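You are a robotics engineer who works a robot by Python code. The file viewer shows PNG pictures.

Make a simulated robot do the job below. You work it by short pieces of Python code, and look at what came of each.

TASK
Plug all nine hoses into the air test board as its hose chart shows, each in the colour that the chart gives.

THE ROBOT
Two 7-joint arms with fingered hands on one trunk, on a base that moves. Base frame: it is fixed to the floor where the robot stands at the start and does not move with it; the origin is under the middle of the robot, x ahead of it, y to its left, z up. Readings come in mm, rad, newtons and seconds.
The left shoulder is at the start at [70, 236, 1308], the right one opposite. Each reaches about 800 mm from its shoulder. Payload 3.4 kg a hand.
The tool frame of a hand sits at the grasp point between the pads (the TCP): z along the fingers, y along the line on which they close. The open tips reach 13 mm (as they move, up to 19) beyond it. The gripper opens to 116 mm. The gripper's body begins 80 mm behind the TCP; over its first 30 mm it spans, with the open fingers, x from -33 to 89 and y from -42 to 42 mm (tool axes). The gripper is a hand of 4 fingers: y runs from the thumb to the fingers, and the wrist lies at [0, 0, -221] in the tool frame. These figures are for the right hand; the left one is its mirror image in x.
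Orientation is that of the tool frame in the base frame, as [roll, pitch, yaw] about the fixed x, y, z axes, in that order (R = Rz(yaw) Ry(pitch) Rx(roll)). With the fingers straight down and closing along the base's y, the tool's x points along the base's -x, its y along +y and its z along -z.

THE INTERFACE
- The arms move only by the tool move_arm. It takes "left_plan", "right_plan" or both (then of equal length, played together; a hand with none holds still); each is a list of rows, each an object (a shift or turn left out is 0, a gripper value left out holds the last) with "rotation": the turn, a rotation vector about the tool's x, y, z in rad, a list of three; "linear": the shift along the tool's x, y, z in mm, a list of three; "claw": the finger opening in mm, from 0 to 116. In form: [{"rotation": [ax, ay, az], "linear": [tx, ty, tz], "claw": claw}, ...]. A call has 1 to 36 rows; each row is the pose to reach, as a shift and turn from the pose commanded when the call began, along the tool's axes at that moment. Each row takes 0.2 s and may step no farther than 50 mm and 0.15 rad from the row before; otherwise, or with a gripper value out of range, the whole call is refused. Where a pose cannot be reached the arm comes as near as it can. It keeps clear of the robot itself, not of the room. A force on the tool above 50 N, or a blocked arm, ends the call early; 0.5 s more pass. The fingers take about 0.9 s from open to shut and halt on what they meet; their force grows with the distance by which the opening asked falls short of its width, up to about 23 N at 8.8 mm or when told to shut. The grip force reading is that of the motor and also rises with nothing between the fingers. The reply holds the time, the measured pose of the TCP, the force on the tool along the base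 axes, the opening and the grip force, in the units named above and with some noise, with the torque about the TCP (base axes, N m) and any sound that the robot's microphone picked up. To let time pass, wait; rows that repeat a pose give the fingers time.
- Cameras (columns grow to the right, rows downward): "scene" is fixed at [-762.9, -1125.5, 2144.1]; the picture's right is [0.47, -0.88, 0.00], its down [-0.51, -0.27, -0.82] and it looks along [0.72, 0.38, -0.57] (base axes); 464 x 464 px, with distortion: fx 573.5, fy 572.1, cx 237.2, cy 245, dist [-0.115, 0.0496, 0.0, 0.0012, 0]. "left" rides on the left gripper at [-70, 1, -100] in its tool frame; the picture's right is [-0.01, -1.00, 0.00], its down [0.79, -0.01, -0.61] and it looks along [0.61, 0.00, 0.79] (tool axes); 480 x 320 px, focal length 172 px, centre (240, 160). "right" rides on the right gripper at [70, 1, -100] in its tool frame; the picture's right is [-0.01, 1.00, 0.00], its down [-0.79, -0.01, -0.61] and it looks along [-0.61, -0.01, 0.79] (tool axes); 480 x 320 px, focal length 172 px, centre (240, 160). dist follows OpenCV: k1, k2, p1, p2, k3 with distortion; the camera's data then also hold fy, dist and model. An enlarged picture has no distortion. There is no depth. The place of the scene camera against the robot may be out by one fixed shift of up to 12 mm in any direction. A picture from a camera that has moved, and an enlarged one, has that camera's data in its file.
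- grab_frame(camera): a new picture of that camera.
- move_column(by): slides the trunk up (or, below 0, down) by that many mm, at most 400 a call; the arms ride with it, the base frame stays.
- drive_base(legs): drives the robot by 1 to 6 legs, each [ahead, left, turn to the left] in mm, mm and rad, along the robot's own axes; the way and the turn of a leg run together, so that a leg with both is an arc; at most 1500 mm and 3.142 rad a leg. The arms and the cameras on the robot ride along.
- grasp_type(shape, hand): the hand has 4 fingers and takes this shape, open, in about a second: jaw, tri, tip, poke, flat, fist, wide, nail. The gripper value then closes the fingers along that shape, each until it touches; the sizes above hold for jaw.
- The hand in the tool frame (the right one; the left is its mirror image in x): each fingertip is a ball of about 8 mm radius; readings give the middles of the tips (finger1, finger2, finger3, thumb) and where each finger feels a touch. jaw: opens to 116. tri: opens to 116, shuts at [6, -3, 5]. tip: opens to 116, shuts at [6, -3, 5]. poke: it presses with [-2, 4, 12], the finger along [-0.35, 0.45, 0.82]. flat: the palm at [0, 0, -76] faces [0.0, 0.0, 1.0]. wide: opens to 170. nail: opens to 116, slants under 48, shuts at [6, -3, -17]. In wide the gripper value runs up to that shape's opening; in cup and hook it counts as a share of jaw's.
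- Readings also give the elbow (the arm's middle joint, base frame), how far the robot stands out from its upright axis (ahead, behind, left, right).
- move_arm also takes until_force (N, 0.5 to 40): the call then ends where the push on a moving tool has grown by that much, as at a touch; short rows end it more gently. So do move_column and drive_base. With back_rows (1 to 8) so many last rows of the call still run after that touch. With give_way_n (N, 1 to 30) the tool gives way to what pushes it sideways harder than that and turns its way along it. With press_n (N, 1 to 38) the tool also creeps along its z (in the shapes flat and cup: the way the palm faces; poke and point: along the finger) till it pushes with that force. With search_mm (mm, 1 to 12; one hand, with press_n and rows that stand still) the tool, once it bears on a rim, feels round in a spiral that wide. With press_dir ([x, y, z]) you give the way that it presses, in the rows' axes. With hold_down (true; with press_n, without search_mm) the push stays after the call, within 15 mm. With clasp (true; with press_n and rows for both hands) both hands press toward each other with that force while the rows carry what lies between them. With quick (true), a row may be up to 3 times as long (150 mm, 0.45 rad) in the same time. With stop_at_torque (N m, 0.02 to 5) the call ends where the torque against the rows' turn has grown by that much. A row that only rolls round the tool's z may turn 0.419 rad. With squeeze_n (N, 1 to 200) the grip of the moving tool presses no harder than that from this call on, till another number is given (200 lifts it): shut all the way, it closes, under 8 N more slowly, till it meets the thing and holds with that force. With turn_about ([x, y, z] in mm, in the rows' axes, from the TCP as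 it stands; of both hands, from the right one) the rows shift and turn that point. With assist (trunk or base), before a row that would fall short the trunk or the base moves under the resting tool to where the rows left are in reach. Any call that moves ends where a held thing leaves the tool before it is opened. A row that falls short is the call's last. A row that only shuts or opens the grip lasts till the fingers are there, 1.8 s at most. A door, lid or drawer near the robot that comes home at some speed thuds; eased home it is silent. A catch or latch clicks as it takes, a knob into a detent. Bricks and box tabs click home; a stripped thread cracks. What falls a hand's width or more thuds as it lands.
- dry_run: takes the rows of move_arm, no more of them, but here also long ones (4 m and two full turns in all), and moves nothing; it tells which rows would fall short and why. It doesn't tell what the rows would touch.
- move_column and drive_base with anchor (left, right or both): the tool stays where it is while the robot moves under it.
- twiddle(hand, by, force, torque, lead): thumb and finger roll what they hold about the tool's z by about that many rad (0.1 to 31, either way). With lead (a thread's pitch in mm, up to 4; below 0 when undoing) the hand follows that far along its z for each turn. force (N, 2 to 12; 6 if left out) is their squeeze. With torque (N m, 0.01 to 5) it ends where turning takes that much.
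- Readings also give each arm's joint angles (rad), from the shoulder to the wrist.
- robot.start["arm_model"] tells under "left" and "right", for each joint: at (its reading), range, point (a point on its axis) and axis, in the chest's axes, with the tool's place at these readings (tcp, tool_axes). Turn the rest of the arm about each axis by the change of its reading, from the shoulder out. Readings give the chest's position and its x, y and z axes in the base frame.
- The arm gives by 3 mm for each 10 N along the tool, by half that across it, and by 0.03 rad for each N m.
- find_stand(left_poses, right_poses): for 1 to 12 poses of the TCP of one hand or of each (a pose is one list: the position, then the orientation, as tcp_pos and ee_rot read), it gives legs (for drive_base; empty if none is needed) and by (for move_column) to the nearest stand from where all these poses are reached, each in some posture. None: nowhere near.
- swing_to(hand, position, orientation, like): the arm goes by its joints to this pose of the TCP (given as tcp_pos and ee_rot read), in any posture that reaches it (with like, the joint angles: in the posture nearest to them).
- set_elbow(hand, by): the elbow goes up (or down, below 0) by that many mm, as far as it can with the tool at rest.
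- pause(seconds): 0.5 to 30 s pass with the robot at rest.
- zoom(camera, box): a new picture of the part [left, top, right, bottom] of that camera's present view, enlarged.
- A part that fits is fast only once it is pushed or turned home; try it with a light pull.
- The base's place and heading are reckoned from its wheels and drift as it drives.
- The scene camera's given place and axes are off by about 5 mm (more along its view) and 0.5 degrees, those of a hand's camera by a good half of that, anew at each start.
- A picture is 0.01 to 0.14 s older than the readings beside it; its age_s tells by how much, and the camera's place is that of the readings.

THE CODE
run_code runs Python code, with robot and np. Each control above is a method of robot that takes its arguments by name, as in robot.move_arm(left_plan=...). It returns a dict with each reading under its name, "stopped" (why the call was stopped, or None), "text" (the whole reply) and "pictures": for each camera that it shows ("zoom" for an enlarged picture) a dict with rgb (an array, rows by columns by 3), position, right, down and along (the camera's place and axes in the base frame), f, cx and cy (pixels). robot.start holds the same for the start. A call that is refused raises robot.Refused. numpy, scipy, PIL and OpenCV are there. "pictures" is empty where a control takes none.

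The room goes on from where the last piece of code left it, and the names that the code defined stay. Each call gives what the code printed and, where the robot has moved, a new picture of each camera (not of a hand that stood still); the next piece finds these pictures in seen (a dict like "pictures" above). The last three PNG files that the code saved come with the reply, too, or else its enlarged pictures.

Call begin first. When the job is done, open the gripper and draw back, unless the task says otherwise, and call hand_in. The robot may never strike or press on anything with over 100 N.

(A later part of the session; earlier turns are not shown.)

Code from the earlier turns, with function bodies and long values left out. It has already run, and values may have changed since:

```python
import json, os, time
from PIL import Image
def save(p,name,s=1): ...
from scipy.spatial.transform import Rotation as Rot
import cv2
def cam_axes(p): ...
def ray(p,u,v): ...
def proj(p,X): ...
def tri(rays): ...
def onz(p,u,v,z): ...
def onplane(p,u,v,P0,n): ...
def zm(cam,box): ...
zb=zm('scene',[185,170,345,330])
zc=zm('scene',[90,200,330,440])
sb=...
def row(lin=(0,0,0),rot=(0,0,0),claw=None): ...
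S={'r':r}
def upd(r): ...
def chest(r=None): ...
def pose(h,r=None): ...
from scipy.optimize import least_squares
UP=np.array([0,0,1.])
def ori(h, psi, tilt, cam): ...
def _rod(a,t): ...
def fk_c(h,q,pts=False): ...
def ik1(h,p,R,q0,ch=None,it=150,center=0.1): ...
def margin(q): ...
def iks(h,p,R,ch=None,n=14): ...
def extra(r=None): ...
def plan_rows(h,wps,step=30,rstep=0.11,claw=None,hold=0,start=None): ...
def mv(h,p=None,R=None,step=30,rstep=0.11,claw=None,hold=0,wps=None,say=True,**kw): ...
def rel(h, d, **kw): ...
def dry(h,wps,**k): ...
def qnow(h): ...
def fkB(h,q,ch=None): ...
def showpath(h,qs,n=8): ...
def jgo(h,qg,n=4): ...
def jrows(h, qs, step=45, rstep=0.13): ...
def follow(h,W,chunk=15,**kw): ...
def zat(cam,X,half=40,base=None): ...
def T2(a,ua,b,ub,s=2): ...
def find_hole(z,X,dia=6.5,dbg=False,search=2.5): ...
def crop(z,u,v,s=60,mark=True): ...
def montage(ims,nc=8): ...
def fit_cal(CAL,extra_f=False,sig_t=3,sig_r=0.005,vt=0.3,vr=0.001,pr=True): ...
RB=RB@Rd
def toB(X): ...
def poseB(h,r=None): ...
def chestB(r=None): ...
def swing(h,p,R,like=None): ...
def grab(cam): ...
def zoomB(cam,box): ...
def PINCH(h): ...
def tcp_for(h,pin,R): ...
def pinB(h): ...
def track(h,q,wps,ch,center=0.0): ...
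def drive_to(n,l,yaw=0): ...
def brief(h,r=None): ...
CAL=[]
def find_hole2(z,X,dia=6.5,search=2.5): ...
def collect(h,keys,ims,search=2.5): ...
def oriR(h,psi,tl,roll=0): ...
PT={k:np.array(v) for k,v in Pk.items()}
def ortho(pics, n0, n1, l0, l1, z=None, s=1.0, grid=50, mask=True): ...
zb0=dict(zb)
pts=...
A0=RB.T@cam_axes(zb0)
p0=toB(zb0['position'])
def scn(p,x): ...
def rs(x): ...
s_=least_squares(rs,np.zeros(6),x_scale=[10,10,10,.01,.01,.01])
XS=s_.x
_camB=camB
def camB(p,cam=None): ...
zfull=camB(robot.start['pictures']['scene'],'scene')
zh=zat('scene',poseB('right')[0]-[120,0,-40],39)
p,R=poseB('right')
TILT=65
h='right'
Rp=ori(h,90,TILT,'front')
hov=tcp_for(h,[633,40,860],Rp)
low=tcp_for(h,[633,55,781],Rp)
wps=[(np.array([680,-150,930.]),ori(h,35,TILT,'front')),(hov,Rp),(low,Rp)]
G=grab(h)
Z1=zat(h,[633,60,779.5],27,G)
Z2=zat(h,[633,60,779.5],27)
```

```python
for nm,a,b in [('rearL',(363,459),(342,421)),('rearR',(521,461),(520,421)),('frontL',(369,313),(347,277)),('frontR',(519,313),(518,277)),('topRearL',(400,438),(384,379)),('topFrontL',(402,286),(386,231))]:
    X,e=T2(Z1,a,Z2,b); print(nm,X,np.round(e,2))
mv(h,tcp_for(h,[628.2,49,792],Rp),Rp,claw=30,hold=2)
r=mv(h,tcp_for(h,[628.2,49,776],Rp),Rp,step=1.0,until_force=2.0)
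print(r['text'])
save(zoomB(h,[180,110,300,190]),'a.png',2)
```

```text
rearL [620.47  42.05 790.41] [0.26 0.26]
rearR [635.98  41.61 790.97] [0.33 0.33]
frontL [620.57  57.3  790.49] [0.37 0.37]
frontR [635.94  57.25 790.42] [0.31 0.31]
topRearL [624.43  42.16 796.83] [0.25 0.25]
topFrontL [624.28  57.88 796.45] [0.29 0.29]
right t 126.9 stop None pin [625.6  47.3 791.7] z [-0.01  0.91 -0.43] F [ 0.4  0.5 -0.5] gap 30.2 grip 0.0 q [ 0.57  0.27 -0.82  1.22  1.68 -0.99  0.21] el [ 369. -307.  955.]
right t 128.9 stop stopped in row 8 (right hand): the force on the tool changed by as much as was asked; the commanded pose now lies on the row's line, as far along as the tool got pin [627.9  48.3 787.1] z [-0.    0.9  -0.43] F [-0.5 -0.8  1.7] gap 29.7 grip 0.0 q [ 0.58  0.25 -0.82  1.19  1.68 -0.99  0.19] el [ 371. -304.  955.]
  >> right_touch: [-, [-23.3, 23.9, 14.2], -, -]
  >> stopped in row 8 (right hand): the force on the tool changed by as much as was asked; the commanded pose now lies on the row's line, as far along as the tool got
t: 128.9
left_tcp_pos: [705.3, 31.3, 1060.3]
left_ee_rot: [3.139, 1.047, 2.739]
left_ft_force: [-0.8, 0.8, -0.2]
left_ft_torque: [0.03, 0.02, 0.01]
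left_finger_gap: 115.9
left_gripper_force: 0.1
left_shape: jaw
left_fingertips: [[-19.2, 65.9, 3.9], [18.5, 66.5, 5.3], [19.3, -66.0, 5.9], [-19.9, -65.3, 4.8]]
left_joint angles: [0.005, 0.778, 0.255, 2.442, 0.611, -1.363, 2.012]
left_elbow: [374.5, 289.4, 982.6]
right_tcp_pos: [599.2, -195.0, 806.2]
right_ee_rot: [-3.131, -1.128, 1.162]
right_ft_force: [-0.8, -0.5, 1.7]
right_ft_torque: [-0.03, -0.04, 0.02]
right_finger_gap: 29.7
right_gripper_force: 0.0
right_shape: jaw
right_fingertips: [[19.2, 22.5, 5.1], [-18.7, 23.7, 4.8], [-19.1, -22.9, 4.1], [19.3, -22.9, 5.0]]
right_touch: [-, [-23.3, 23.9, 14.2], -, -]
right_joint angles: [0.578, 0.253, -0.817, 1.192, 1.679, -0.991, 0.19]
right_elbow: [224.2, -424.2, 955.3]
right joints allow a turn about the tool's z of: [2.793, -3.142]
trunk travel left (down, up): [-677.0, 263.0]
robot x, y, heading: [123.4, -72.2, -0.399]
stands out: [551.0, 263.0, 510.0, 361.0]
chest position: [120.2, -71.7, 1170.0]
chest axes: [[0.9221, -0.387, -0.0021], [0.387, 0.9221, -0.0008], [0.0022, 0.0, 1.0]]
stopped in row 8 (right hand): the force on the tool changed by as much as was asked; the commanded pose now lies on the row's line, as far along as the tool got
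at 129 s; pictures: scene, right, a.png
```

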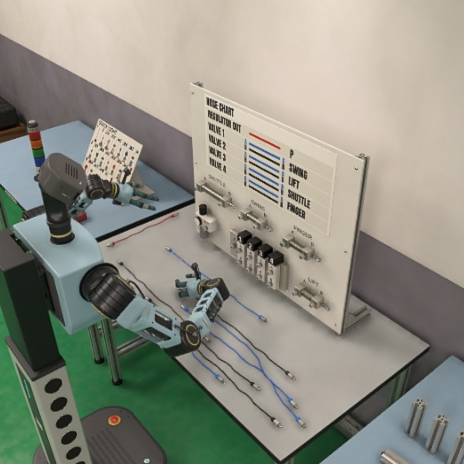

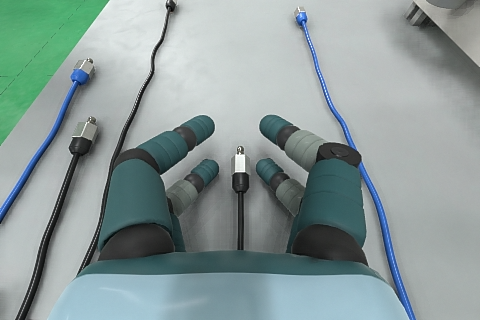

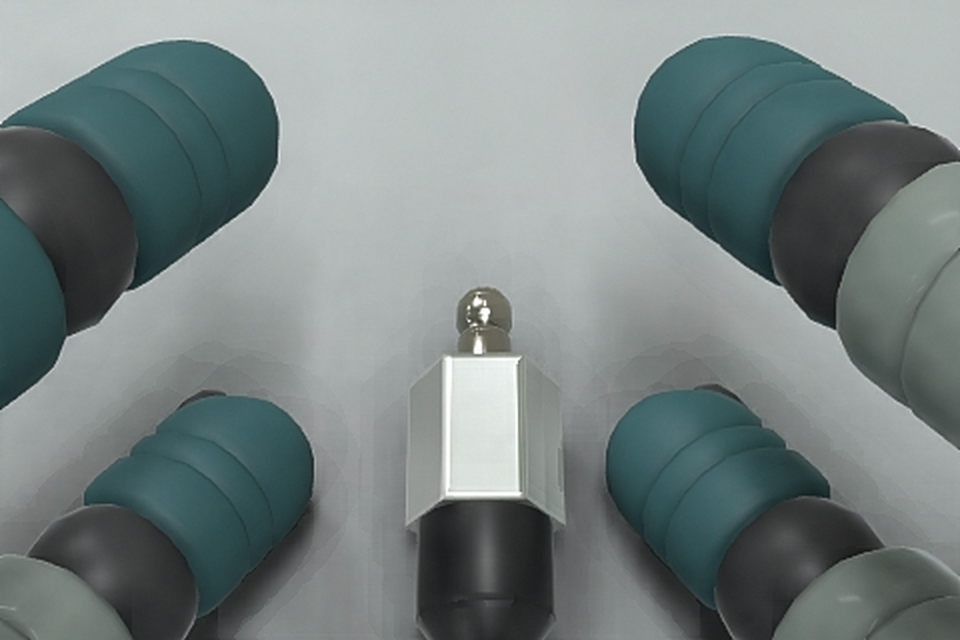

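```python
ZT=779.0
upd(robot.pause(seconds=0.5)); brief(h)
Z3=zoomB(h,[180,110,300,190]); p,R=poseB(h)
im=np.array(Image.fromarray(Z3['rgb']).resize((960,640),Image.LANCZOS))
for t in S['r'][h+'_fingertips']:
    X=p+R@np.array(t); uv=proj(Z3,X)*2; dep=(X-Z3['position'])@Z3['along']; cv2.circle(im,(int(uv[0]),int(uv[1])),int(2*8*Z3['f']/dep),(255,0,0),1); print(t,uv)
save(im,'a.png')
save(ortho(Z3,603,663,10,110,s=8,grid=10,mask=False),'b.png')
save(ortho(Z1,603,663,10,110,s=8,grid=10,mask=False),'c.png')
```

```text
right t 129.4 stop None pin [627.4  48.6 786.9] z [-0.    0.9  -0.43] F [-0.  -0.6  2.3] gap 29.8 grip 0.1 q [ 0.58  0.25 -0.82  1.19  1.68 -0.99  0.19] el [ 371. -304.  955.]
[19.2, 22.5, 5.1] [737.71 150.34]
[-18.7, 23.7, 4.8] [709.67 493.24]
[-19.1, -22.9, 4.1] [246.35 502.28]
[19.3, -22.9, 5.0] [198.92 152.06]
at 129 s; pictures: scene, a.png, b.png, c.png
```

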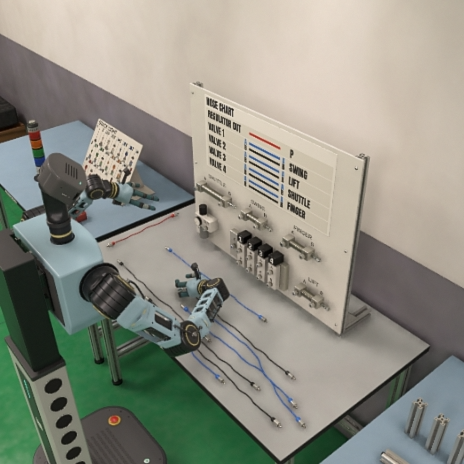

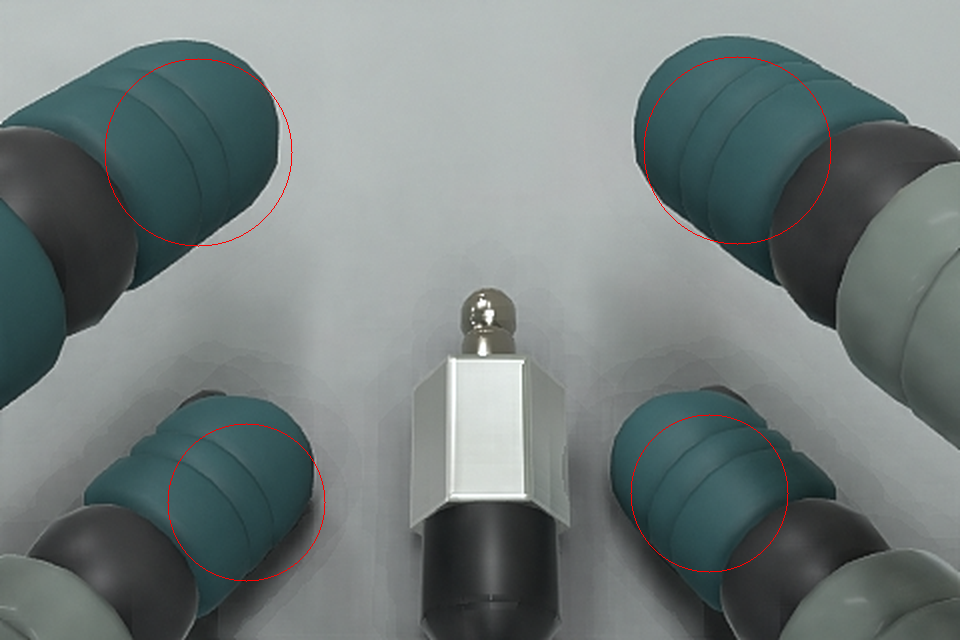

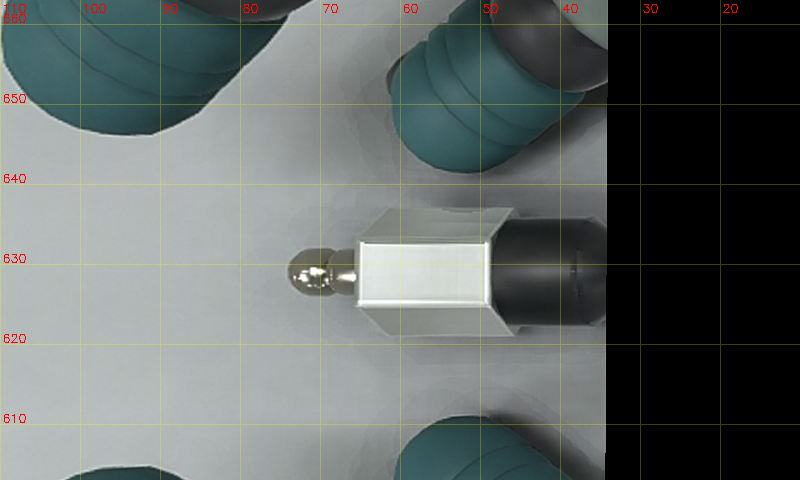

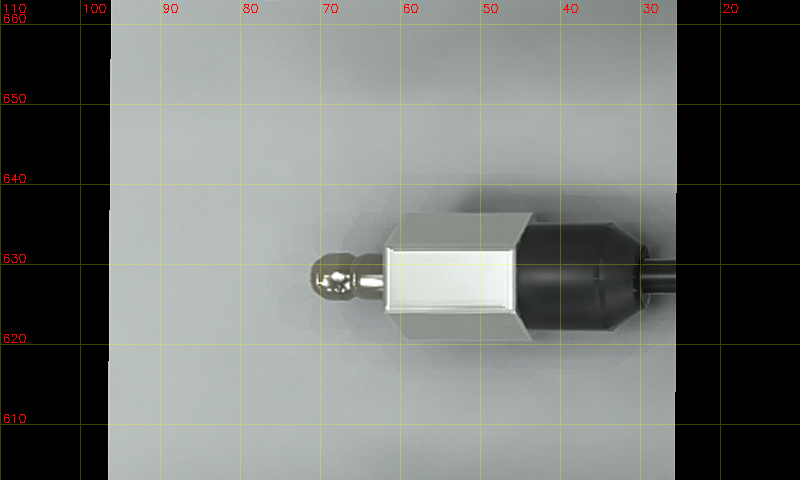

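```python
rel(h,[0,0,1.5],hold=2)
upd(robot.move_arm(left_plan=[row(claw=30)]*3))
FT={}
for hh in ['right','left']:
    T_=[]
    for i in range(6):
        r=upd(robot.move_arm(**{hh+'_plan':[row()]})); T_.append(r[hh+'_fingertips'])
    raw=zm(hh,[180,110,300,190]); z=_camB(raw,None); p,R=poseB(hh); tips=np.mean(T_,0)
    FT[hh]=(z,p,R,tips); print(hh,tips)
    im=np.array(Image.fromarray(z['rgb']).resize((960,640),Image.LANCZOS))
    for t in tips:
        X=p+R@t; uv=proj(z,X)*2; dep=(X-z['position'])@z['along']; cv2.circle(im,(int(uv[0]),int(uv[1])),int(2*8*z['f']/dep),(255,0,0),1); print(uv,2*8*z['f']/dep)
    save(im,hh+'.png')
```

```text
right t 130.3 stop None pin [627.3  48.5 789.6] z [-0.    0.9  -0.43] F [0.3 0.  0.2] gap 30.3 grip 0.1 q [ 0.58  0.26 -0.82  1.2   1.68 -0.99  0.2 ] el [ 371. -304.  955.]
right [[ 19.2  22.5   5.1]
 [-18.7  23.7   4.8]
 [-19.1 -22.9   4.1]
 [ 19.3 -22.9   5. ]]
[774.99 101.69] 97.44300431346963
[741.26 458.74] 81.13991543486364
[268.77 468.63] 81.09750198589985
[222.55 104.86] 97.24202416459252
left [[-18.9  23.1   5.7]
 [ 18.9  23.1   5.6]
 [ 19.3 -24.    5.4]
 [-19.4 -23.1   5.4]]
[224.65 136.68] 97.68968584896129
[263.57 487.27] 81.29682984598278
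[741.5  495.69] 81.0972723607017
[789.64 138.3 ] 97.94508887711002
at 137 s; pictures: scene, left, right.png, left.png
```

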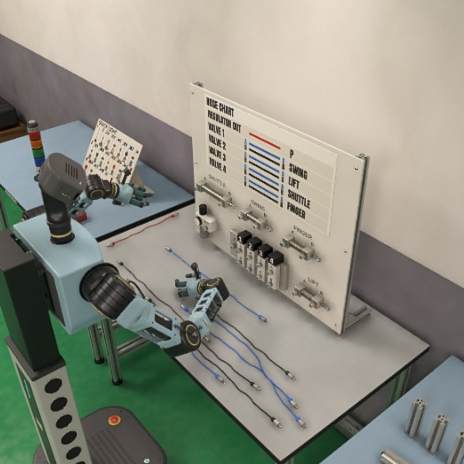

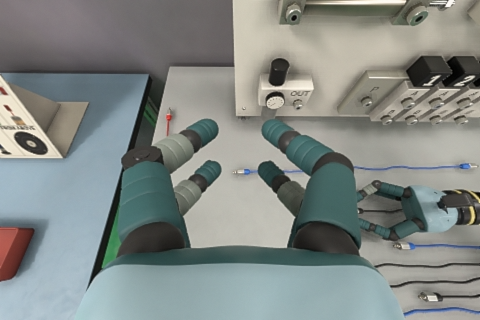

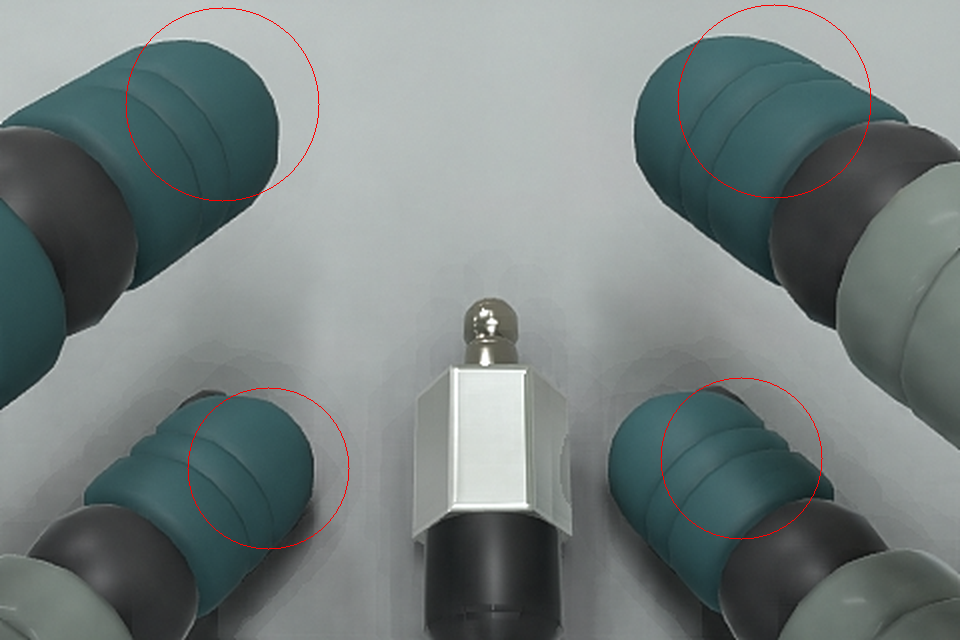

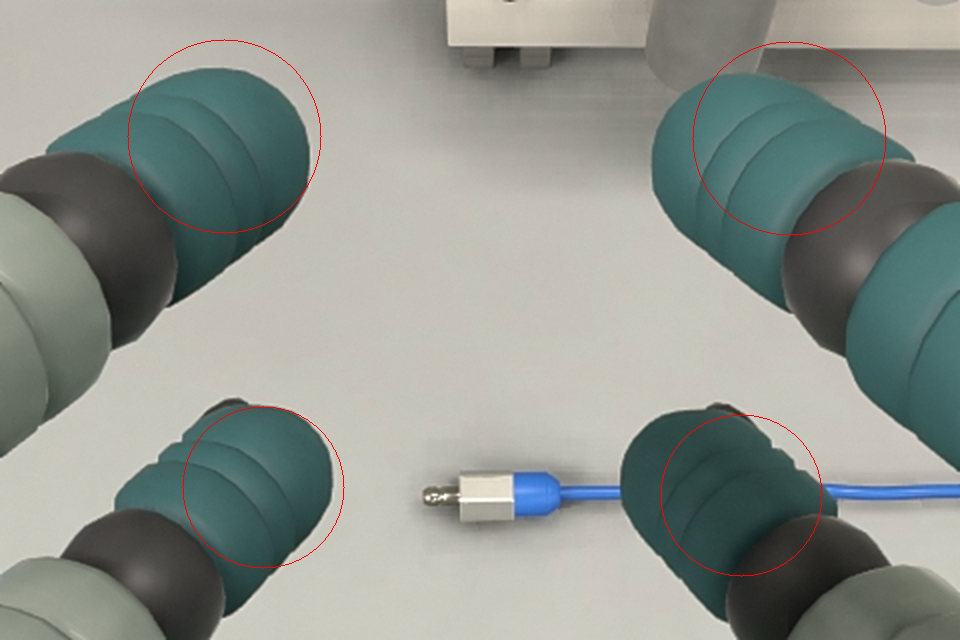

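```python
FOBS={'right':[((19,0,5),(457,38+95)),((-19,0,5),(461,392.5+79))],'left':[((-19,0,5),(481,70.5+91)),((19,0,5),(476.5,407+77))]}
def fit_cal2(CAL,sig_t=4,sig_r=0.005,vt=0.3,vr=0.001):
    keys=sorted({c['k'] for c in CAL}); views=sorted({(c['h'],c['view']) for c in CAL}); hs=['left','right']
    nk,nv=len(keys),len(views)
    def pr(cam,X,m):
        X=cam_axes(cam).T@(X-cam['position'])-m[:3]; X=Rot.from_rotvec(m[3:6]).inv().apply(X); return X[:2]/X[2]*cam['f']+[cam['cx'],cam['cy']]
    def res(x):
        M=x[:12].reshape(2,6); Pk=x[12:12+3*nk].reshape(nk,3); Vv=x[12+3*nk:].reshape(nv,6); out=[]
        for c in CAL: out+=list((pr(c['cam'],Pk[keys.index(c['k'])],M[hs.index(c['h'])]+Vv[views.index((c['h'],c['view']))])-c['uv'])/0.5)
        for i,hh in enumerate(hs):
            z,p,R,_=FT[hh]
            for t,uv in FOBS[hh]: out+=list((pr(z,p+R@np.array(t),M[i])-np.array(uv)/2)/2.0)
        for m in M: out+=list(m[:3]/sig_t)+list(m[3:6]/sig_r)
        return np.r_[out,(Vv[:,:3]/vt).ravel(),(Vv[:,3:]/vr).ravel()]
    s=least_squares(res,np.r_[np.zeros(12),np.array([PT[k] for k in keys]).ravel(),np.zeros(6*nv)],x_scale='jac'); x=s.x
    print('rms',np.sqrt(np.mean(s.fun[:2*len(CAL)]**2))*0.5,'finger res',s.fun[2*len(CAL):2*len(CAL)+8]*2)
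    M=x[:12].reshape(2,6); print(M[:,:3],M[:,3:]*1000)
    return dict(zip(hs,M)),dict(zip(keys,x[12:12+3*nk].reshape(nk,3)))
M2,P2=fit_cal2(CAL)
for k in P2: print(k,P2[k],P2[k]-PT[k])
MNT=M2; PT=P2
Z3=zoomB(h,[180,110,300,190]); save(ortho(Z3,603,663,10,110,s=8,grid=10,mask=False),'b.png')
print([onz(Z3,u/2,v/2,ZT+7) for u,v in [(412,540),(573,538),(416,402),(567,400)]]); print(pinB(h))
```

```text
rms 0.13310670491701268 finger res [ 3.42  0.32  3.05  2.56  1.36 -2.42  2.27 -0.43]
[[ 2.08  0.48 -9.23]
 [ 3.49 -0.96 -3.45]] [[ 4.09 -4.1  -4.17]
 [ 1.29  0.19 -2.84]]
1A [811.11 -29.85 911.5 ] [-1.29 -2.01  1.17]
1B [811.03 -29.87 857.33] [-1.32 -1.98  1.2 ]
2A [811.17 -86.02 911.57] [-1.29 -1.97  1.17]
2B [811.28 -86.01 857.33] [-1.31 -1.93  1.24]
3A [ 811.39 -142.15  911.62] [-1.41 -1.91  1.31]
3B [ 811.35 -142.2   857.35] [-1.31 -1.84  1.28]
4A [ 811.45 -198.32  911.66] [-1.34 -1.78  1.29]
4B [ 811.42 -198.42  857.44] [-1.43 -1.7   1.42]
FiA [ 821.41 -245.24 1055.25] [-1.4  -1.84  1.22]
FiB [ 821.54 -335.59 1055.33] [-0.92 -1.72  0.96]
LiA [ 821.76 -315.89  889.62] [-0.92 -1.51  1.03]
LiB [ 821.67 -396.19  889.78] [-0.97 -1.47  1.09]
OUT [814.37 182.56 899.66] [-1.18 -2.14  1.01]
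P [833.1   30.36 889.36] [-1.41 -1.98  1.21]
ShA [ 820.16  235.64 1055.07] [-1.99 -2.67  1.67]
ShB [ 820.48   85.81 1055.22] [-1.18 -2.14  1.16]
SwA [ 821.33  -29.78 1054.89] [-1.1  -2.01  1.05]
SwB [ 821.06 -109.97 1055.14] [-1.42 -1.98  1.22]
[array([621.83,  42.83, 786.  ]), array([638.19,  42.98, 786.  ]), array([621.89,  58.62, 786.  ]), array([638.02,  58.76, 786.  ])]
[627.27  48.64 789.6 ]
at 137 s; pictures: b.png
```

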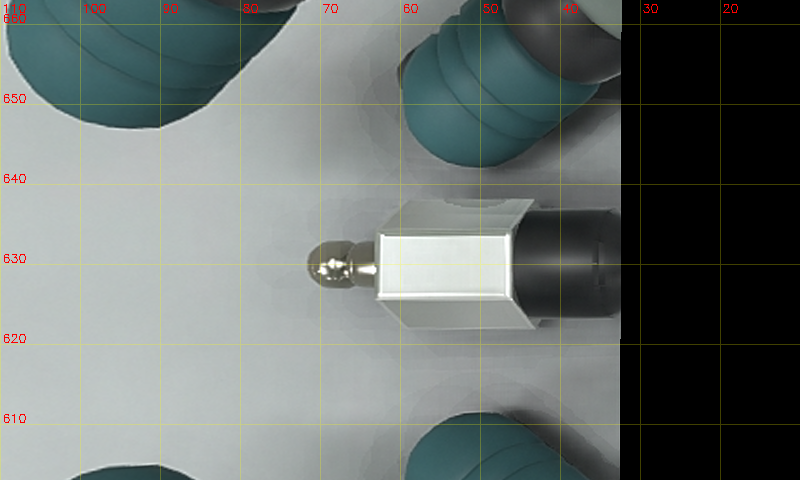

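```python
def go(h,pin,R=None,tol=0.5,**kw):
    R=poseB(h)[1] if R is None else R
    return mv(h,tcp_for(h,pin,R),R,**kw)
go(h,[630,46,787.8],Rp,hold=2)
r=upd(robot.move_arm(right_plan=[row(claw=22),row(claw=18),row(claw=14),row(claw=10),row(claw=0),row(claw=0)])); brief(h); extra(); print(r['right_fingertips'])
a=zoomB(h,[180,110,300,190])
rel(h,[0,0,25],step=8,hold=2); print(S['r']['right_fingertips'])
b=zoomB(h,[180,110,300,190]); save(np.hstack([a['rgb'],b['rgb']]),'a.png',1.5)
save(zat('left',pinB(h),27),'b.png',2)
```

```text
right t 137.8 stop None pin [630.3  47.  787.6] z [ 0.    0.91 -0.42] F [-0.1  0.3  2.2] gap 29.9 grip 0.1 q [ 0.58  0.25 -0.81  1.18  1.69 -0.99  0.16] el [ 370. -303.  954.]
  >> right_touch: [-, -, [-23.8, -25.1, 14.1], -]
right t 144.6 stop None pin [630.4  47.5 788. ] z [ 0.    0.91 -0.42] F [-0.1  0.6  3.4] gap 13.5 grip 22.8 q [ 0.58  0.25 -0.81  1.18  1.69 -0.99  0.16] el [ 370. -303.  954.]
  >> right_touch: [-, [-21.4, 7.2, 4.1], [-20.6, -8.8, 4.6], -]
[[18.7, 2.9, 0.6], [-19.2, 12.3, 3.0], [-18.8, -13.0, 2.7], [19.4, -7.2, 1.7]]
right t 146.5 stop None pin [629.   46.2 812. ] z [ 0.    0.91 -0.42] F [ 0.1 -0.1  0.1] gap 0.1 grip 23.3 q [ 0.59  0.29 -0.81  1.27  1.66 -1.    0.25] el [ 371. -312.  957.]
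[[18.7, 3.5, 4.2], [-19.6, 5.0, 3.5], [-18.4, -3.9, 4.1], [18.8, -5.2, 4.0]]
at 146 s; pictures: scene, right, a.png, b.png
```

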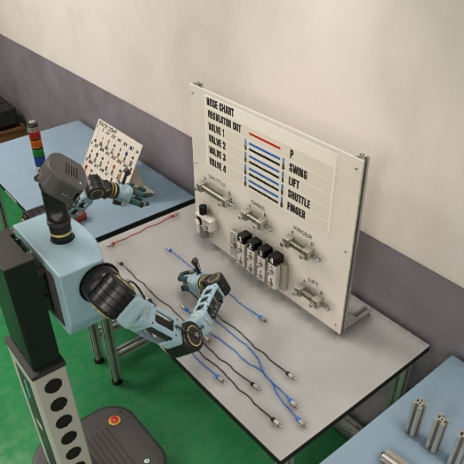

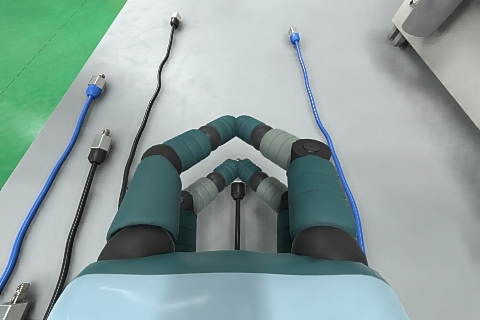

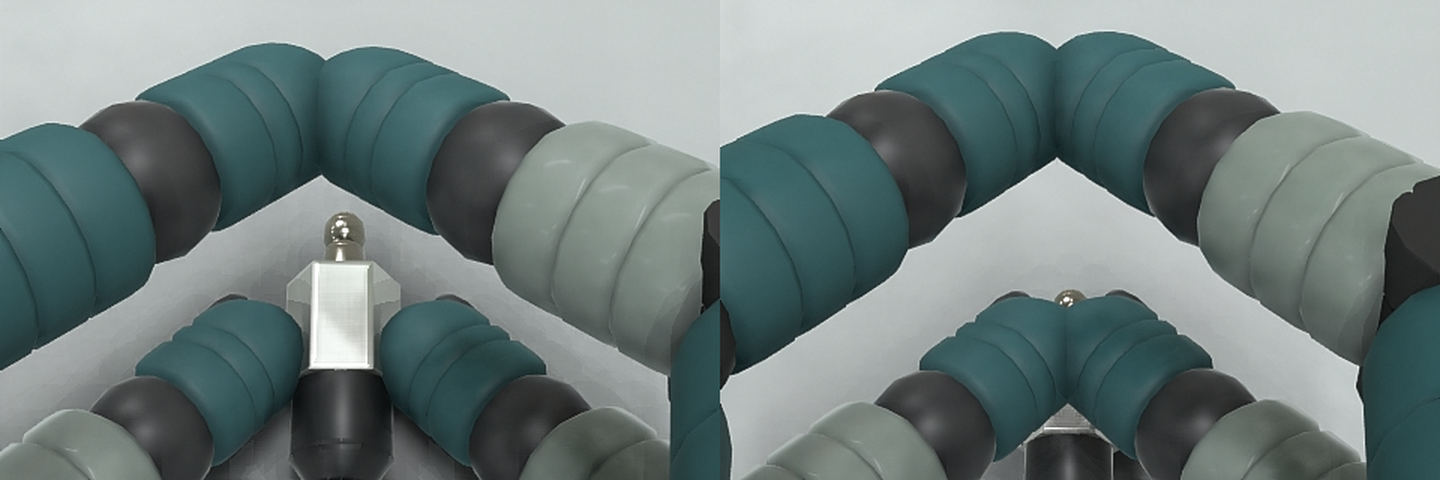

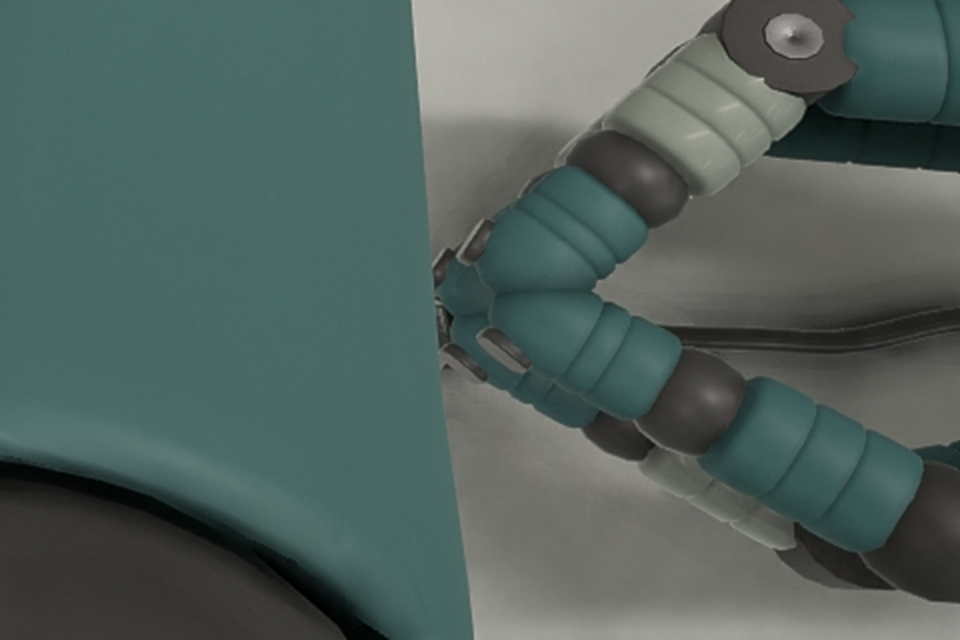

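```python
def claw(h,c,n=1,**kw):
    r=upd(robot.move_arm(**{h+'_plan':[row(claw=c)]*n},**kw)); return r
claw(h,32); upd(robot.pause(seconds=0.5))
Z3=zat(h,[630,48,786],30); save(ortho(Z3,603,663,10,110,s=8,grid=10,mask=False),'b.png'); save(Z3,'a.png',2)
```

```text
at 148 s; pictures: scene, right, b.png, a.png
```

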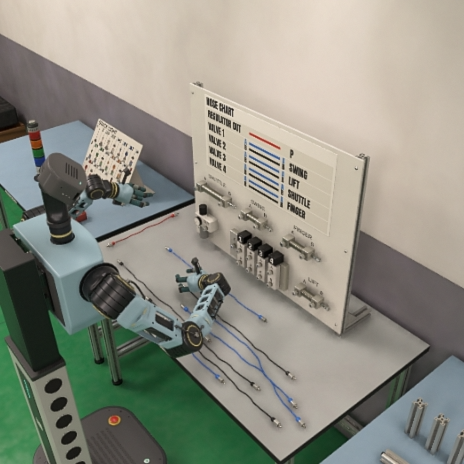

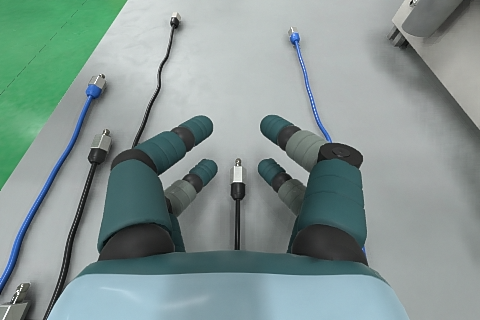

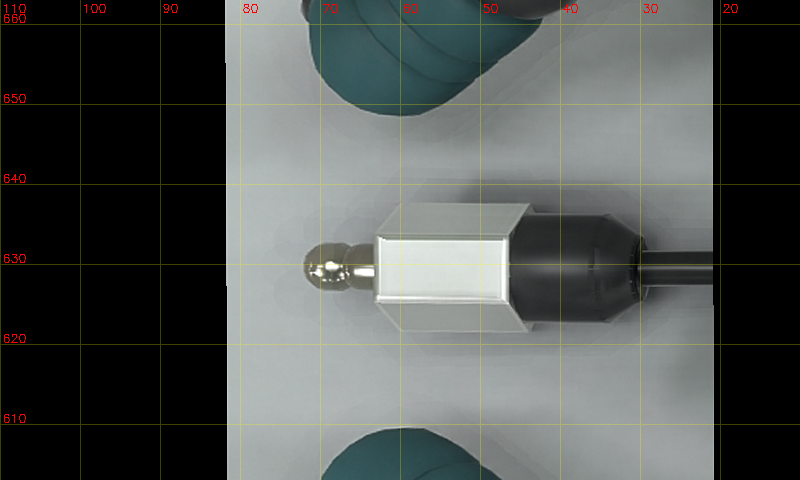

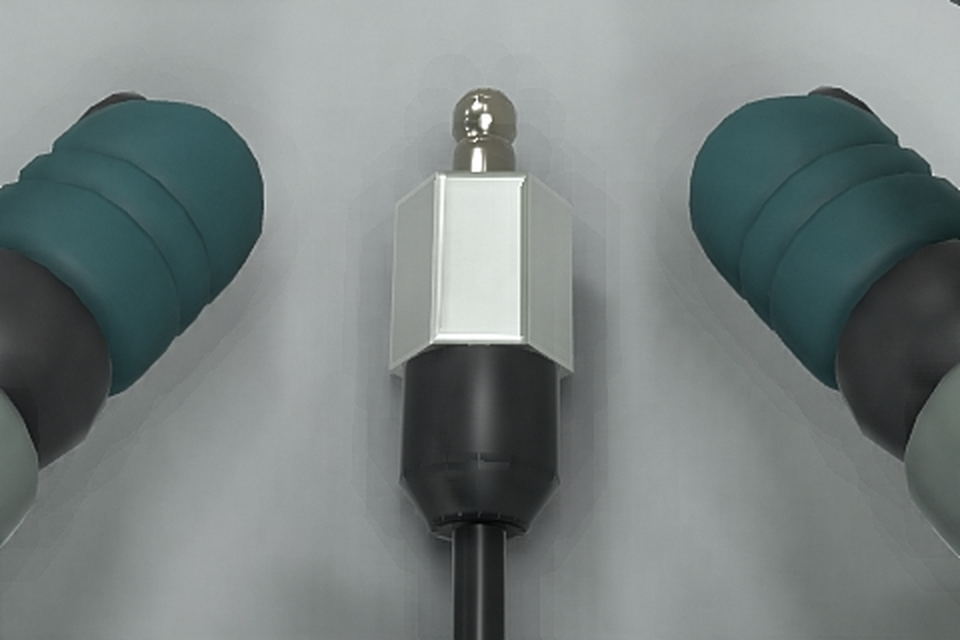

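```python
go(h,[629.8,39.5,793],Rp,claw=24,hold=2)
go(h,[629.8,39.5,787.0],Rp,step=2,hold=2)
r=upd(robot.move_arm(right_plan=[row(claw=0)],squeeze_n=8)); brief(h); extra(); print(r['right_fingertips'])
a=zoomB(h,[180,110,300,190])
rel(h,[0,0,6],step=2,hold=1); print(S['r']['right_fingertips'])
b=zoomB(h,[180,110,300,190])
rel(h,[0,0,20],step=5,hold=2); print(S['r']['right_fingertips'])
c=zoomB(h,[180,110,300,190]); save(np.hstack([a['rgb'],b['rgb'],c['rgb']]),'a.png',1)
```

```text
right t 148.8 stop None pin [629.9  40.1 793.4] z [-0.01  0.91 -0.42] F [-0.1 -0.2 -0.4] gap 24.2 grip 0.0 q [ 0.57  0.27 -0.8   1.21  1.68 -1.01  0.19] el [ 366. -312.  956.]
right t 150.1 stop None pin [630.6  39.8 787.2] z [ 0.01  0.91 -0.42] F [-0.1  0.1  1.5] gap 24.6 grip 0.0 q [ 0.56  0.27 -0.79  1.2   1.68 -1.    0.17] el [ 368. -310.  955.]
  >> right_touch: [-, -, [-22.4, -21.3, 13.7], -]
right t 151.7 stop None pin [630.5  39.8 787.4] z [ 0.01  0.91 -0.42] F [-0.6  0.   3.3] gap 4.0 grip 8.0 q [ 0.56  0.27 -0.79  1.2   1.68 -1.    0.17] el [ 368. -310.  955.]
  >> right_touch: [-, [-20.2, 6.9, 4.3], [-20.1, -9.8, 7.1], -]
[[19.2, 5.9, 4.1], [-18.6, 13.3, 5.1], [-18.4, -13.7, 4.7], [18.7, -6.1, 2.7]]
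right t 153.1 stop None pin [630.5  40.7 791.5] z [ 0.01  0.91 -0.42] F [-0.8 -0.4  0.4] gap 4.0 grip 7.4 q [ 0.57  0.27 -0.79  1.22  1.68 -1.    0.19] el [ 370. -312.  954.]
  >> right_touch: [-, [-20.0, 7.0, 4.9], [-19.7, -8.7, 5.5], -]
[[19.2, 5.9, 4.1], [-18.6, 13.3, 5.1], [-18.4, -13.7, 4.7], [18.7, -6.1, 2.7]]
right t 154.4 stop None pin [632.2  40.1 813.4] z [ 0.01  0.91 -0.42] F [ 0.2 -0.5  0.2] gap 4.0 grip 7.9 q [ 0.58  0.3  -0.79  1.28  1.66 -1.    0.26] el [ 370. -321.  961.]
  >> right_touch: [-, [-19.8, 7.1, 5.1], [-20.0, -9.3, 6.3], -]
[[19.2, 5.9, 4.1], [-18.6, 13.3, 5.1], [-18.4, -13.7, 4.7], [18.7, -6.1, 2.7]]
at 154 s; pictures: scene, right, a.png
```

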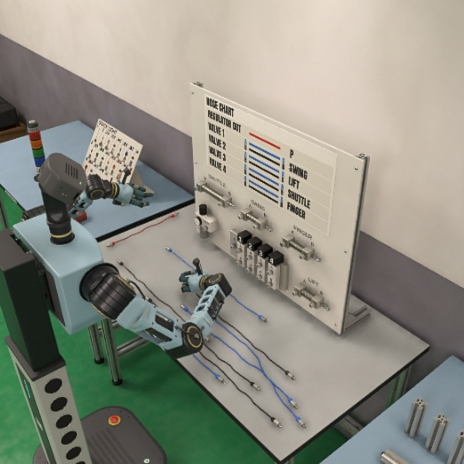

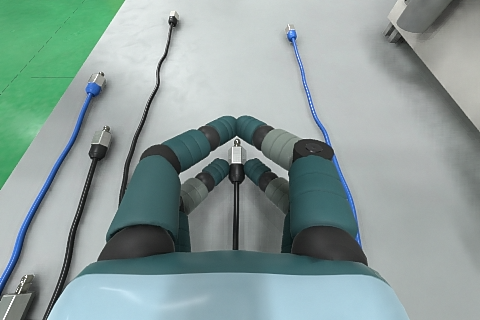

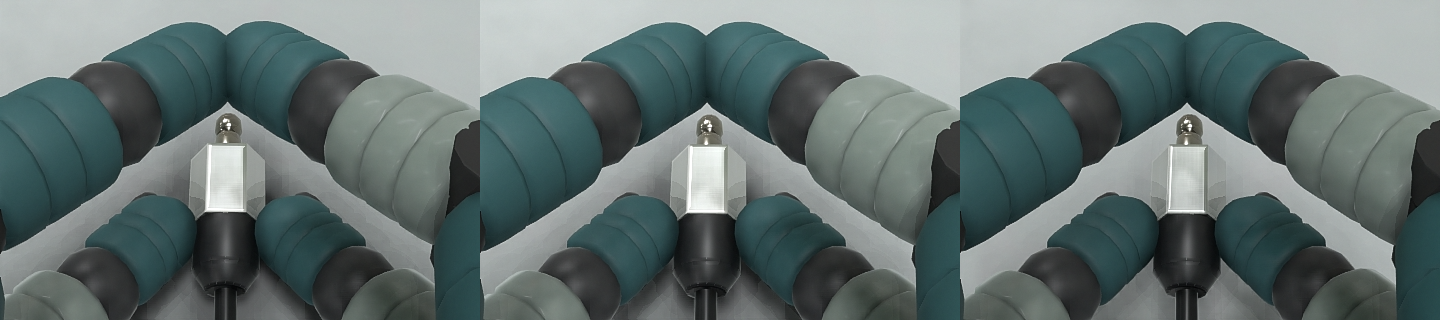

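```python
ims=[c['rgb']]
for sq in [12,16]:
    r=upd(robot.move_arm(right_plan=[row(claw=0)],squeeze_n=sq)); upd(robot.pause(seconds=2)); brief(h); extra(); print(S['r']['right_fingertips'])
    ims.append(zoomB(h,[180,110,300,190])['rgb'])
save(np.hstack(ims),'a.png',1)
print([k for k in S['r'].keys()], S['r'].get('right_touch'))
```

```text
right t 157.1 stop None pin [632.3  40.2 813.4] z [ 0.01  0.91 -0.42] F [-0.1 -0.   0.2] gap 0.0 grip 12.0 q [ 0.58  0.3  -0.79  1.28  1.66 -1.    0.26] el [ 370. -321.  961.]
[[18.8, 5.7, 5.7], [-18.8, 4.6, 3.9], [-18.7, -5.1, 4.1], [19.0, -5.3, 3.6]]
right t 159.6 stop None pin [632.3  40.2 813.4] z [ 0.01  0.91 -0.42] F [ 0.   0.2 -0.2] gap 0.0 grip 15.7 q [ 0.58  0.3  -0.79  1.28  1.66 -1.    0.26] el [ 370. -321.  961.]
[[18.8, 5.7, 5.7], [-18.8, 4.6, 3.9], [-18.7, -5.1, 4.1], [18.9, -3.7, 4.8]]
['stopped', 'text', 't', 'left_tcp_pos', 'left_ee_rot', 'left_ft_force', 'left_mean force', 'left_ft_torque', 'left_finger_gap', 'left_gripper_force', 'left_shape', 'left_fingertips', 'left_joint angles', 'left_elbow', 'right_tcp_pos', 'right_ee_rot', 'right_ft_force', 'right_mean force', 'right_ft_torque', 'right_finger_gap', 'right_gripper_force', 'right_shape', 'right_fingertips', 'right_joint angles', 'right_elbow', 'trunk travel left (down, up)', 'robot x, y, heading', 'stands out', 'chest position', 'chest axes', 'pictures'] None
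at 160 s; pictures: scene, right, a.png
```

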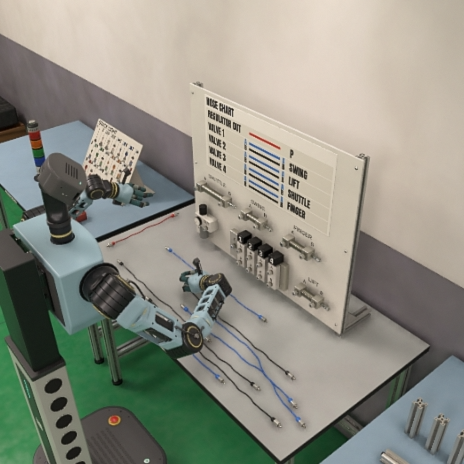

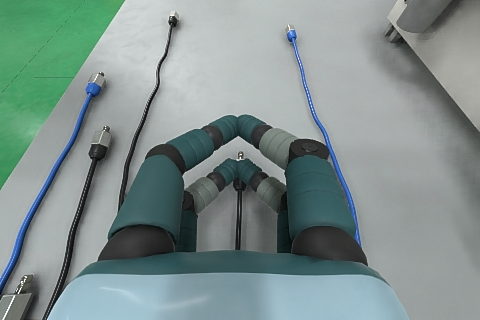

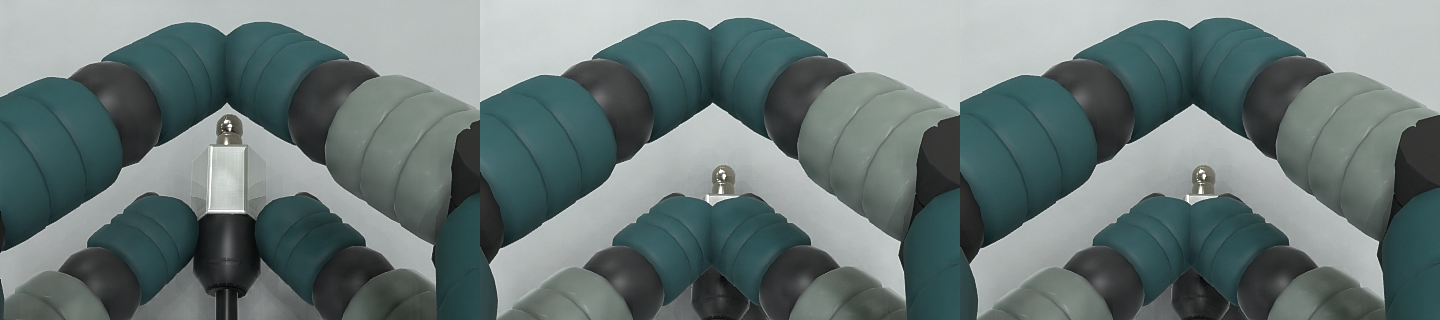

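```python
from scipy.optimize import minimize
from scipy.ndimage import map_coordinates
HEXR=8.08; HEXL=15.8; STEM=11.8; COLL=14.2
# plug frame: origin at hex rear centre, a = toward the tip
def plug_frame(a,roll=0.0):
    a=a/np.linalg.norm(a); s=np.cross(UP,a); s/=np.linalg.norm(s); u=np.cross(a,s)
    return a,np.cos(roll)*s+np.sin(roll)*u,-np.sin(roll)*s+np.cos(roll)*u
def plug_edges(o,a,campos,roll=0.0):
    a,s,u=plug_frame(a,roll); segs=[]
    cs=[HEXR*(np.cos(k*np.pi/3)*s+np.sin(k*np.pi/3)*u) for k in range(6)]
    w=campos-(o+a*8); vis=[((cs[k]+cs[(k+1)%6])@(w-cs[k]))>0 for k in range(6)]
    for k in range(6):
        if vis[k] or vis[k-1]: segs.append((o+cs[k],o+cs[k]+a*HEXL,1.0 if vis[k]!=vis[k-1] else 0.6))
        if vis[k]:
            segs.append((o+cs[k],o+cs[(k+1)%6],1.5)); segs.append((o+cs[k]+a*HEXL,o+cs[(k+1)%6]+a*HEXL,1.0))
    t=np.cross(a,w); t/=np.linalg.norm(t)
    for sg in (1,-1):
        segs.append((o-a*2+sg*6.8*t,o-a*10+sg*6.8*t,1.0)); segs.append((o-a*10+sg*6.8*t,o-a*14.2+sg*4.2*t,0.5))
        segs.append((o+a*(HEXL+4)+sg*2.95*t,o+a*(HEXL+10.3)+sg*2.95*t,1.0))
    return segs
def projN(p,X):
    c=(X-p['position'])@np.array([p['right'],p['down'],p['along']]).T
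    return np.stack([p['cx']+p['f']*c[...,0]/c[...,2],p['cy']+p['f']*c[...,1]/c[...,2]],-1)
def grads(p,sig):
    g=np.log(p['rgb'].astype(np.float32)+25); g=cv2.GaussianBlur(g,(0,0),sig)
    return cv2.Sobel(g,cv2.CV_32F,1,0,ksize=3)*sig/8,cv2.Sobel(g,cv2.CV_32F,0,1,ksize=3)*sig/8
TS=np.linspace(0.1,0.9,7)
def edge_score(p,G,segs):
    A=projN(p,np.array([s[0] for s in segs]));B=projN(p,np.array([s[1] for s in segs]));w=np.array([s[2] for s in segs])
    d=B-A; nrm=np.stack([-d[:,1],d[:,0]],1)/(np.linalg.norm(d,axis=1)[:,None]+1e-6)
    P=(A[:,None]+d[:,None]*TS[None,:,None]-0.5).astype(np.float32)
    gx=cv2.remap(G[0],P[...,0],P[...,1],cv2.INTER_LINEAR); gy=cv2.remap(G[1],P[...,0],P[...,1],cv2.INTER_LINEAR)
    m=np.abs(gx*nrm[:,0,None,None]+gy*nrm[:,1,None,None]).max(2)
    return float((np.sqrt(m).mean(1)*w).sum()/w.sum())
def draw_plug(p,o,a,roll=0,s=2,im=None,col=(255,0,0)):
    if im is None: im=np.array(Image.fromarray(p['rgb']).resize((p['rgb'].shape[1]*s,p['rgb'].shape[0]*s),Image.LANCZOS))
    for A,B,w in plug_edges(o,a,p['position'],roll):
        A=projN(p,A)*s;B=projN(p,B)*s; cv2.line(im,(int(A[0]),int(A[1])),(int(B[0]),int(B[1])),col,1)
    t=projN(p,o+a/np.linalg.norm(a)*(HEXL+STEM))*s; cv2.drawMarker(im,(int(t[0]),int(t[1])),(0,255,0),cv2.MARKER_CROSS,8,1)
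    return im
def dirv(psi,pitch=0):
    ps,pt=np.radians(psi),np.radians(pitch); return np.array([np.cos(ps)*np.cos(pt),np.sin(ps)*np.cos(pt),np.sin(pt)])
def fit_table(p,n,l,psi,rng_=8,rpsi=12,z=None):
    z=ZT+7 if z is None else z
    pxmm=p['f']/((np.array([n,l,z])-p['position'])@p['along'])
    def sc(x,G): return edge_score(p,G,plug_edges(np.array([x[0],x[1],z]),dirv(x[2]),p['position']))
    G=grads(p,max(1.2,0.8*pxmm)); C=[]
    for dn in np.arange(-rng_,rng_+.1,1.6):
        for dl in np.arange(-rng_,rng_+.1,1.6):
            for dp in np.arange(-rpsi,rpsi+.1,6): x=(n+dn,l+dl,psi+dp); C.append((sc(x,G),x))
    C.sort(key=lambda c:-c[0]); G1=grads(p,max(1.0,0.4*pxmm)); G2=grads(p,max(0.9,0.2*pxmm)); best=None
    for s0,x in C[:8]:
        x=np.array(x)
        for GG,st in ((G1,1.0),(G2,0.4)):
            r_=minimize(lambda x:-sc(x,GG),x,method='Nelder-Mead',options=dict(initial_simplex=x+np.vstack([np.zeros(3),np.diag([1,1,3])*st]),xatol=0.03,fatol=1e-4)); x=r_.x
        if best is None or r_.fun<best[0]: best=(r_.fun,x)
    return best[1],-best[0]
claw(h,32,squeeze_n=200); upd(robot.pause(seconds=0.5))
Z3=zat(h,[630,48,786],32); t0=time.time(); x,s_=fit_table(Z3,630,44,90); print(x,s_,time.time()-t0)
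save(draw_plug(Z3,np.array([x[0],x[1],ZT+7]),dirv(x[2])),'a.png')
```

```text
[633.82  45.56  87.9 ] 0.3381359847669189 1.4551312923431396
at 161 s; pictures: scene, right, a.png
```

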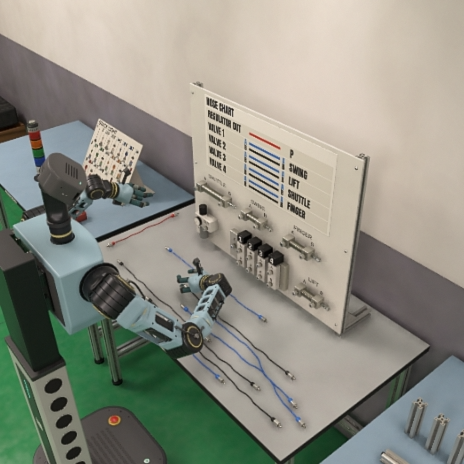

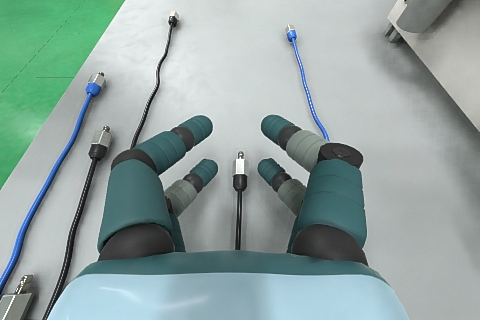

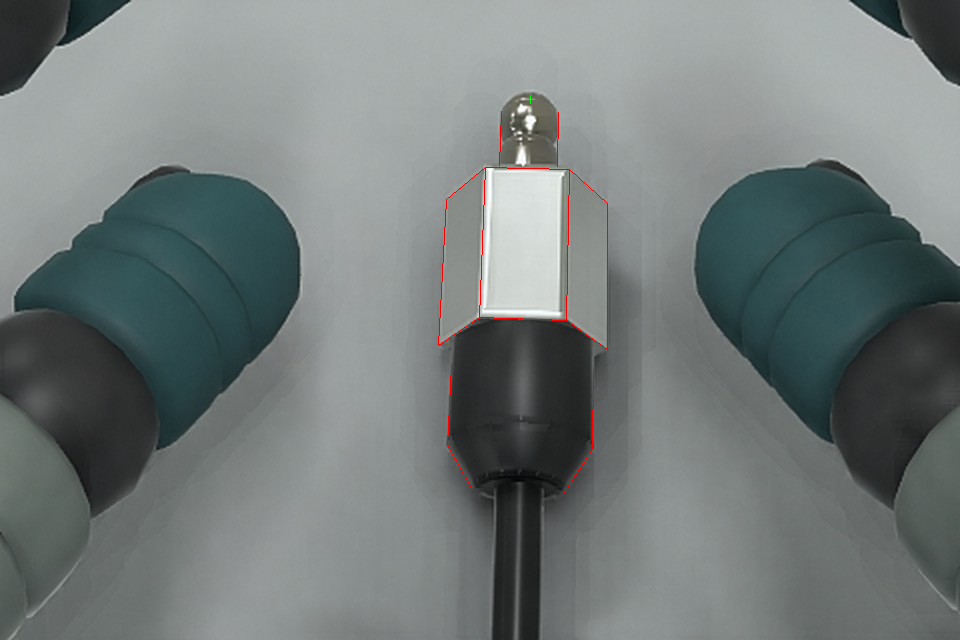

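```python
def st(h,tag=''):
    r=S['r']; t=r['text']; i=t.find(h+'_touch'); tt=t[i:t.find('\n',i)] if i>=0 else 'no touch'
    f=r.get(h+'_mean force',r[h+'_ft_force']); ft=r[h+'_fingertips']
    print(tag,'t',r['t'],'pin',np.round(pinB(h),1),'F',np.round(RB.T@np.array(f),1),'gap',r[h+'_finger_gap'],'grip',r[h+'_gripper_force'],'tips',ft[1],ft[2],tt,r['stopped'] or '')
def hz(h): return zoomB(h,[195,125,285,185])
o=np.array([x[0],x[1],ZT+7]); a=dirv(x[2]); Rp=ori(h,x[2],70,'front')
go(h,o-a*6.5+[0,0,7],Rp,claw=24,hold=2,say=False); st(h)
go(h,o-a*6.5+[0,0,0],Rp,step=2,hold=2,say=False); st(h)
claw(h,9); st(h,'closed'); ims=[hz(h)['rgb']]
rel(h,[0,0,7],step=2,hold=1,say=False); st(h,'lift'); ims.append(hz(h)['rgb'])
for i in range(3):
    upd(robot.pause(seconds=3)); st(h,'wait')
ims.append(hz(h)['rgb']); save(np.hstack(ims),'a.png')
```

```text
t 162.2 pin [634.   40.8 792.9] F [ 0.4 -0.2  0.3] gap 24.2 grip 0.0 tips [-19.0, 19.7, 4.8] [-19.0, -19.3, 5.5] no touch 
 t 163.5 pin [632.1  38.1 787.2] F [-0.1  0.6  3.8] gap 23.4 grip 0.0 tips [-19.0, 19.7, 4.8] [-19.0, -19.3, 5.5] right_touch: [-, [-24.8, 21.4, 10.0], [-23.2, -21.9, 12.6], -] 
closed t 164.7 pin [632.2  37.8 787.2] F [-1.   0.3  4.4] gap 9.7 grip 0.1 tips [-19.2, 13.9, 5.3] [-19.7, -15.3, 5.4] right_touch: [-, [-21.3, 10.0, 8.4], [-22.1, -14.1, 10.4], -] 
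lift t 166.3 pin [632.1  36.5 793.4] F [ 0.1 -0.6 -0.7] gap 9.8 grip 0.0 tips [-18.9, 14.6, 4.9] [-19.1, -12.9, 4.7] right_touch: [-, [-20.2, 8.7, 5.0], [-19.6, -7.3, 5.2], -] 
wait t 169.3 pin [632.2  36.6 793.4] F [-0.  -0.1 -0.1] gap 9.7 grip 0.1 tips [-18.9, 13.5, 5.2] [-19.1, -12.9, 4.7] right_touch: [-, [-19.9, 7.5, 4.6], [-18.7, -8.1, 4.5], -] 
wait t 172.3 pin [632.2  36.6 793.3] F [-0.1 -0.1 -0.2] gap 9.7 grip 0.0 tips [-18.9, 13.5, 5.2] [-19.1, -12.9, 4.7] right_touch: [-, [-21.5, 7.8, 6.5], [-19.8, -8.0, 4.4], -] 
wait t 175.3 pin [632.2  36.6 793.4] F [ 0.1  0.1 -0.1] gap 9.8 grip 0.1 tips [-18.9, 13.5, 5.2] [-19.1, -12.9, 4.7] right_touch: [-, [-20.8, 8.5, 5.3], [-19.0, -8.5, 5.2], -]
at 175 s; pictures: scene, right, a.png
```

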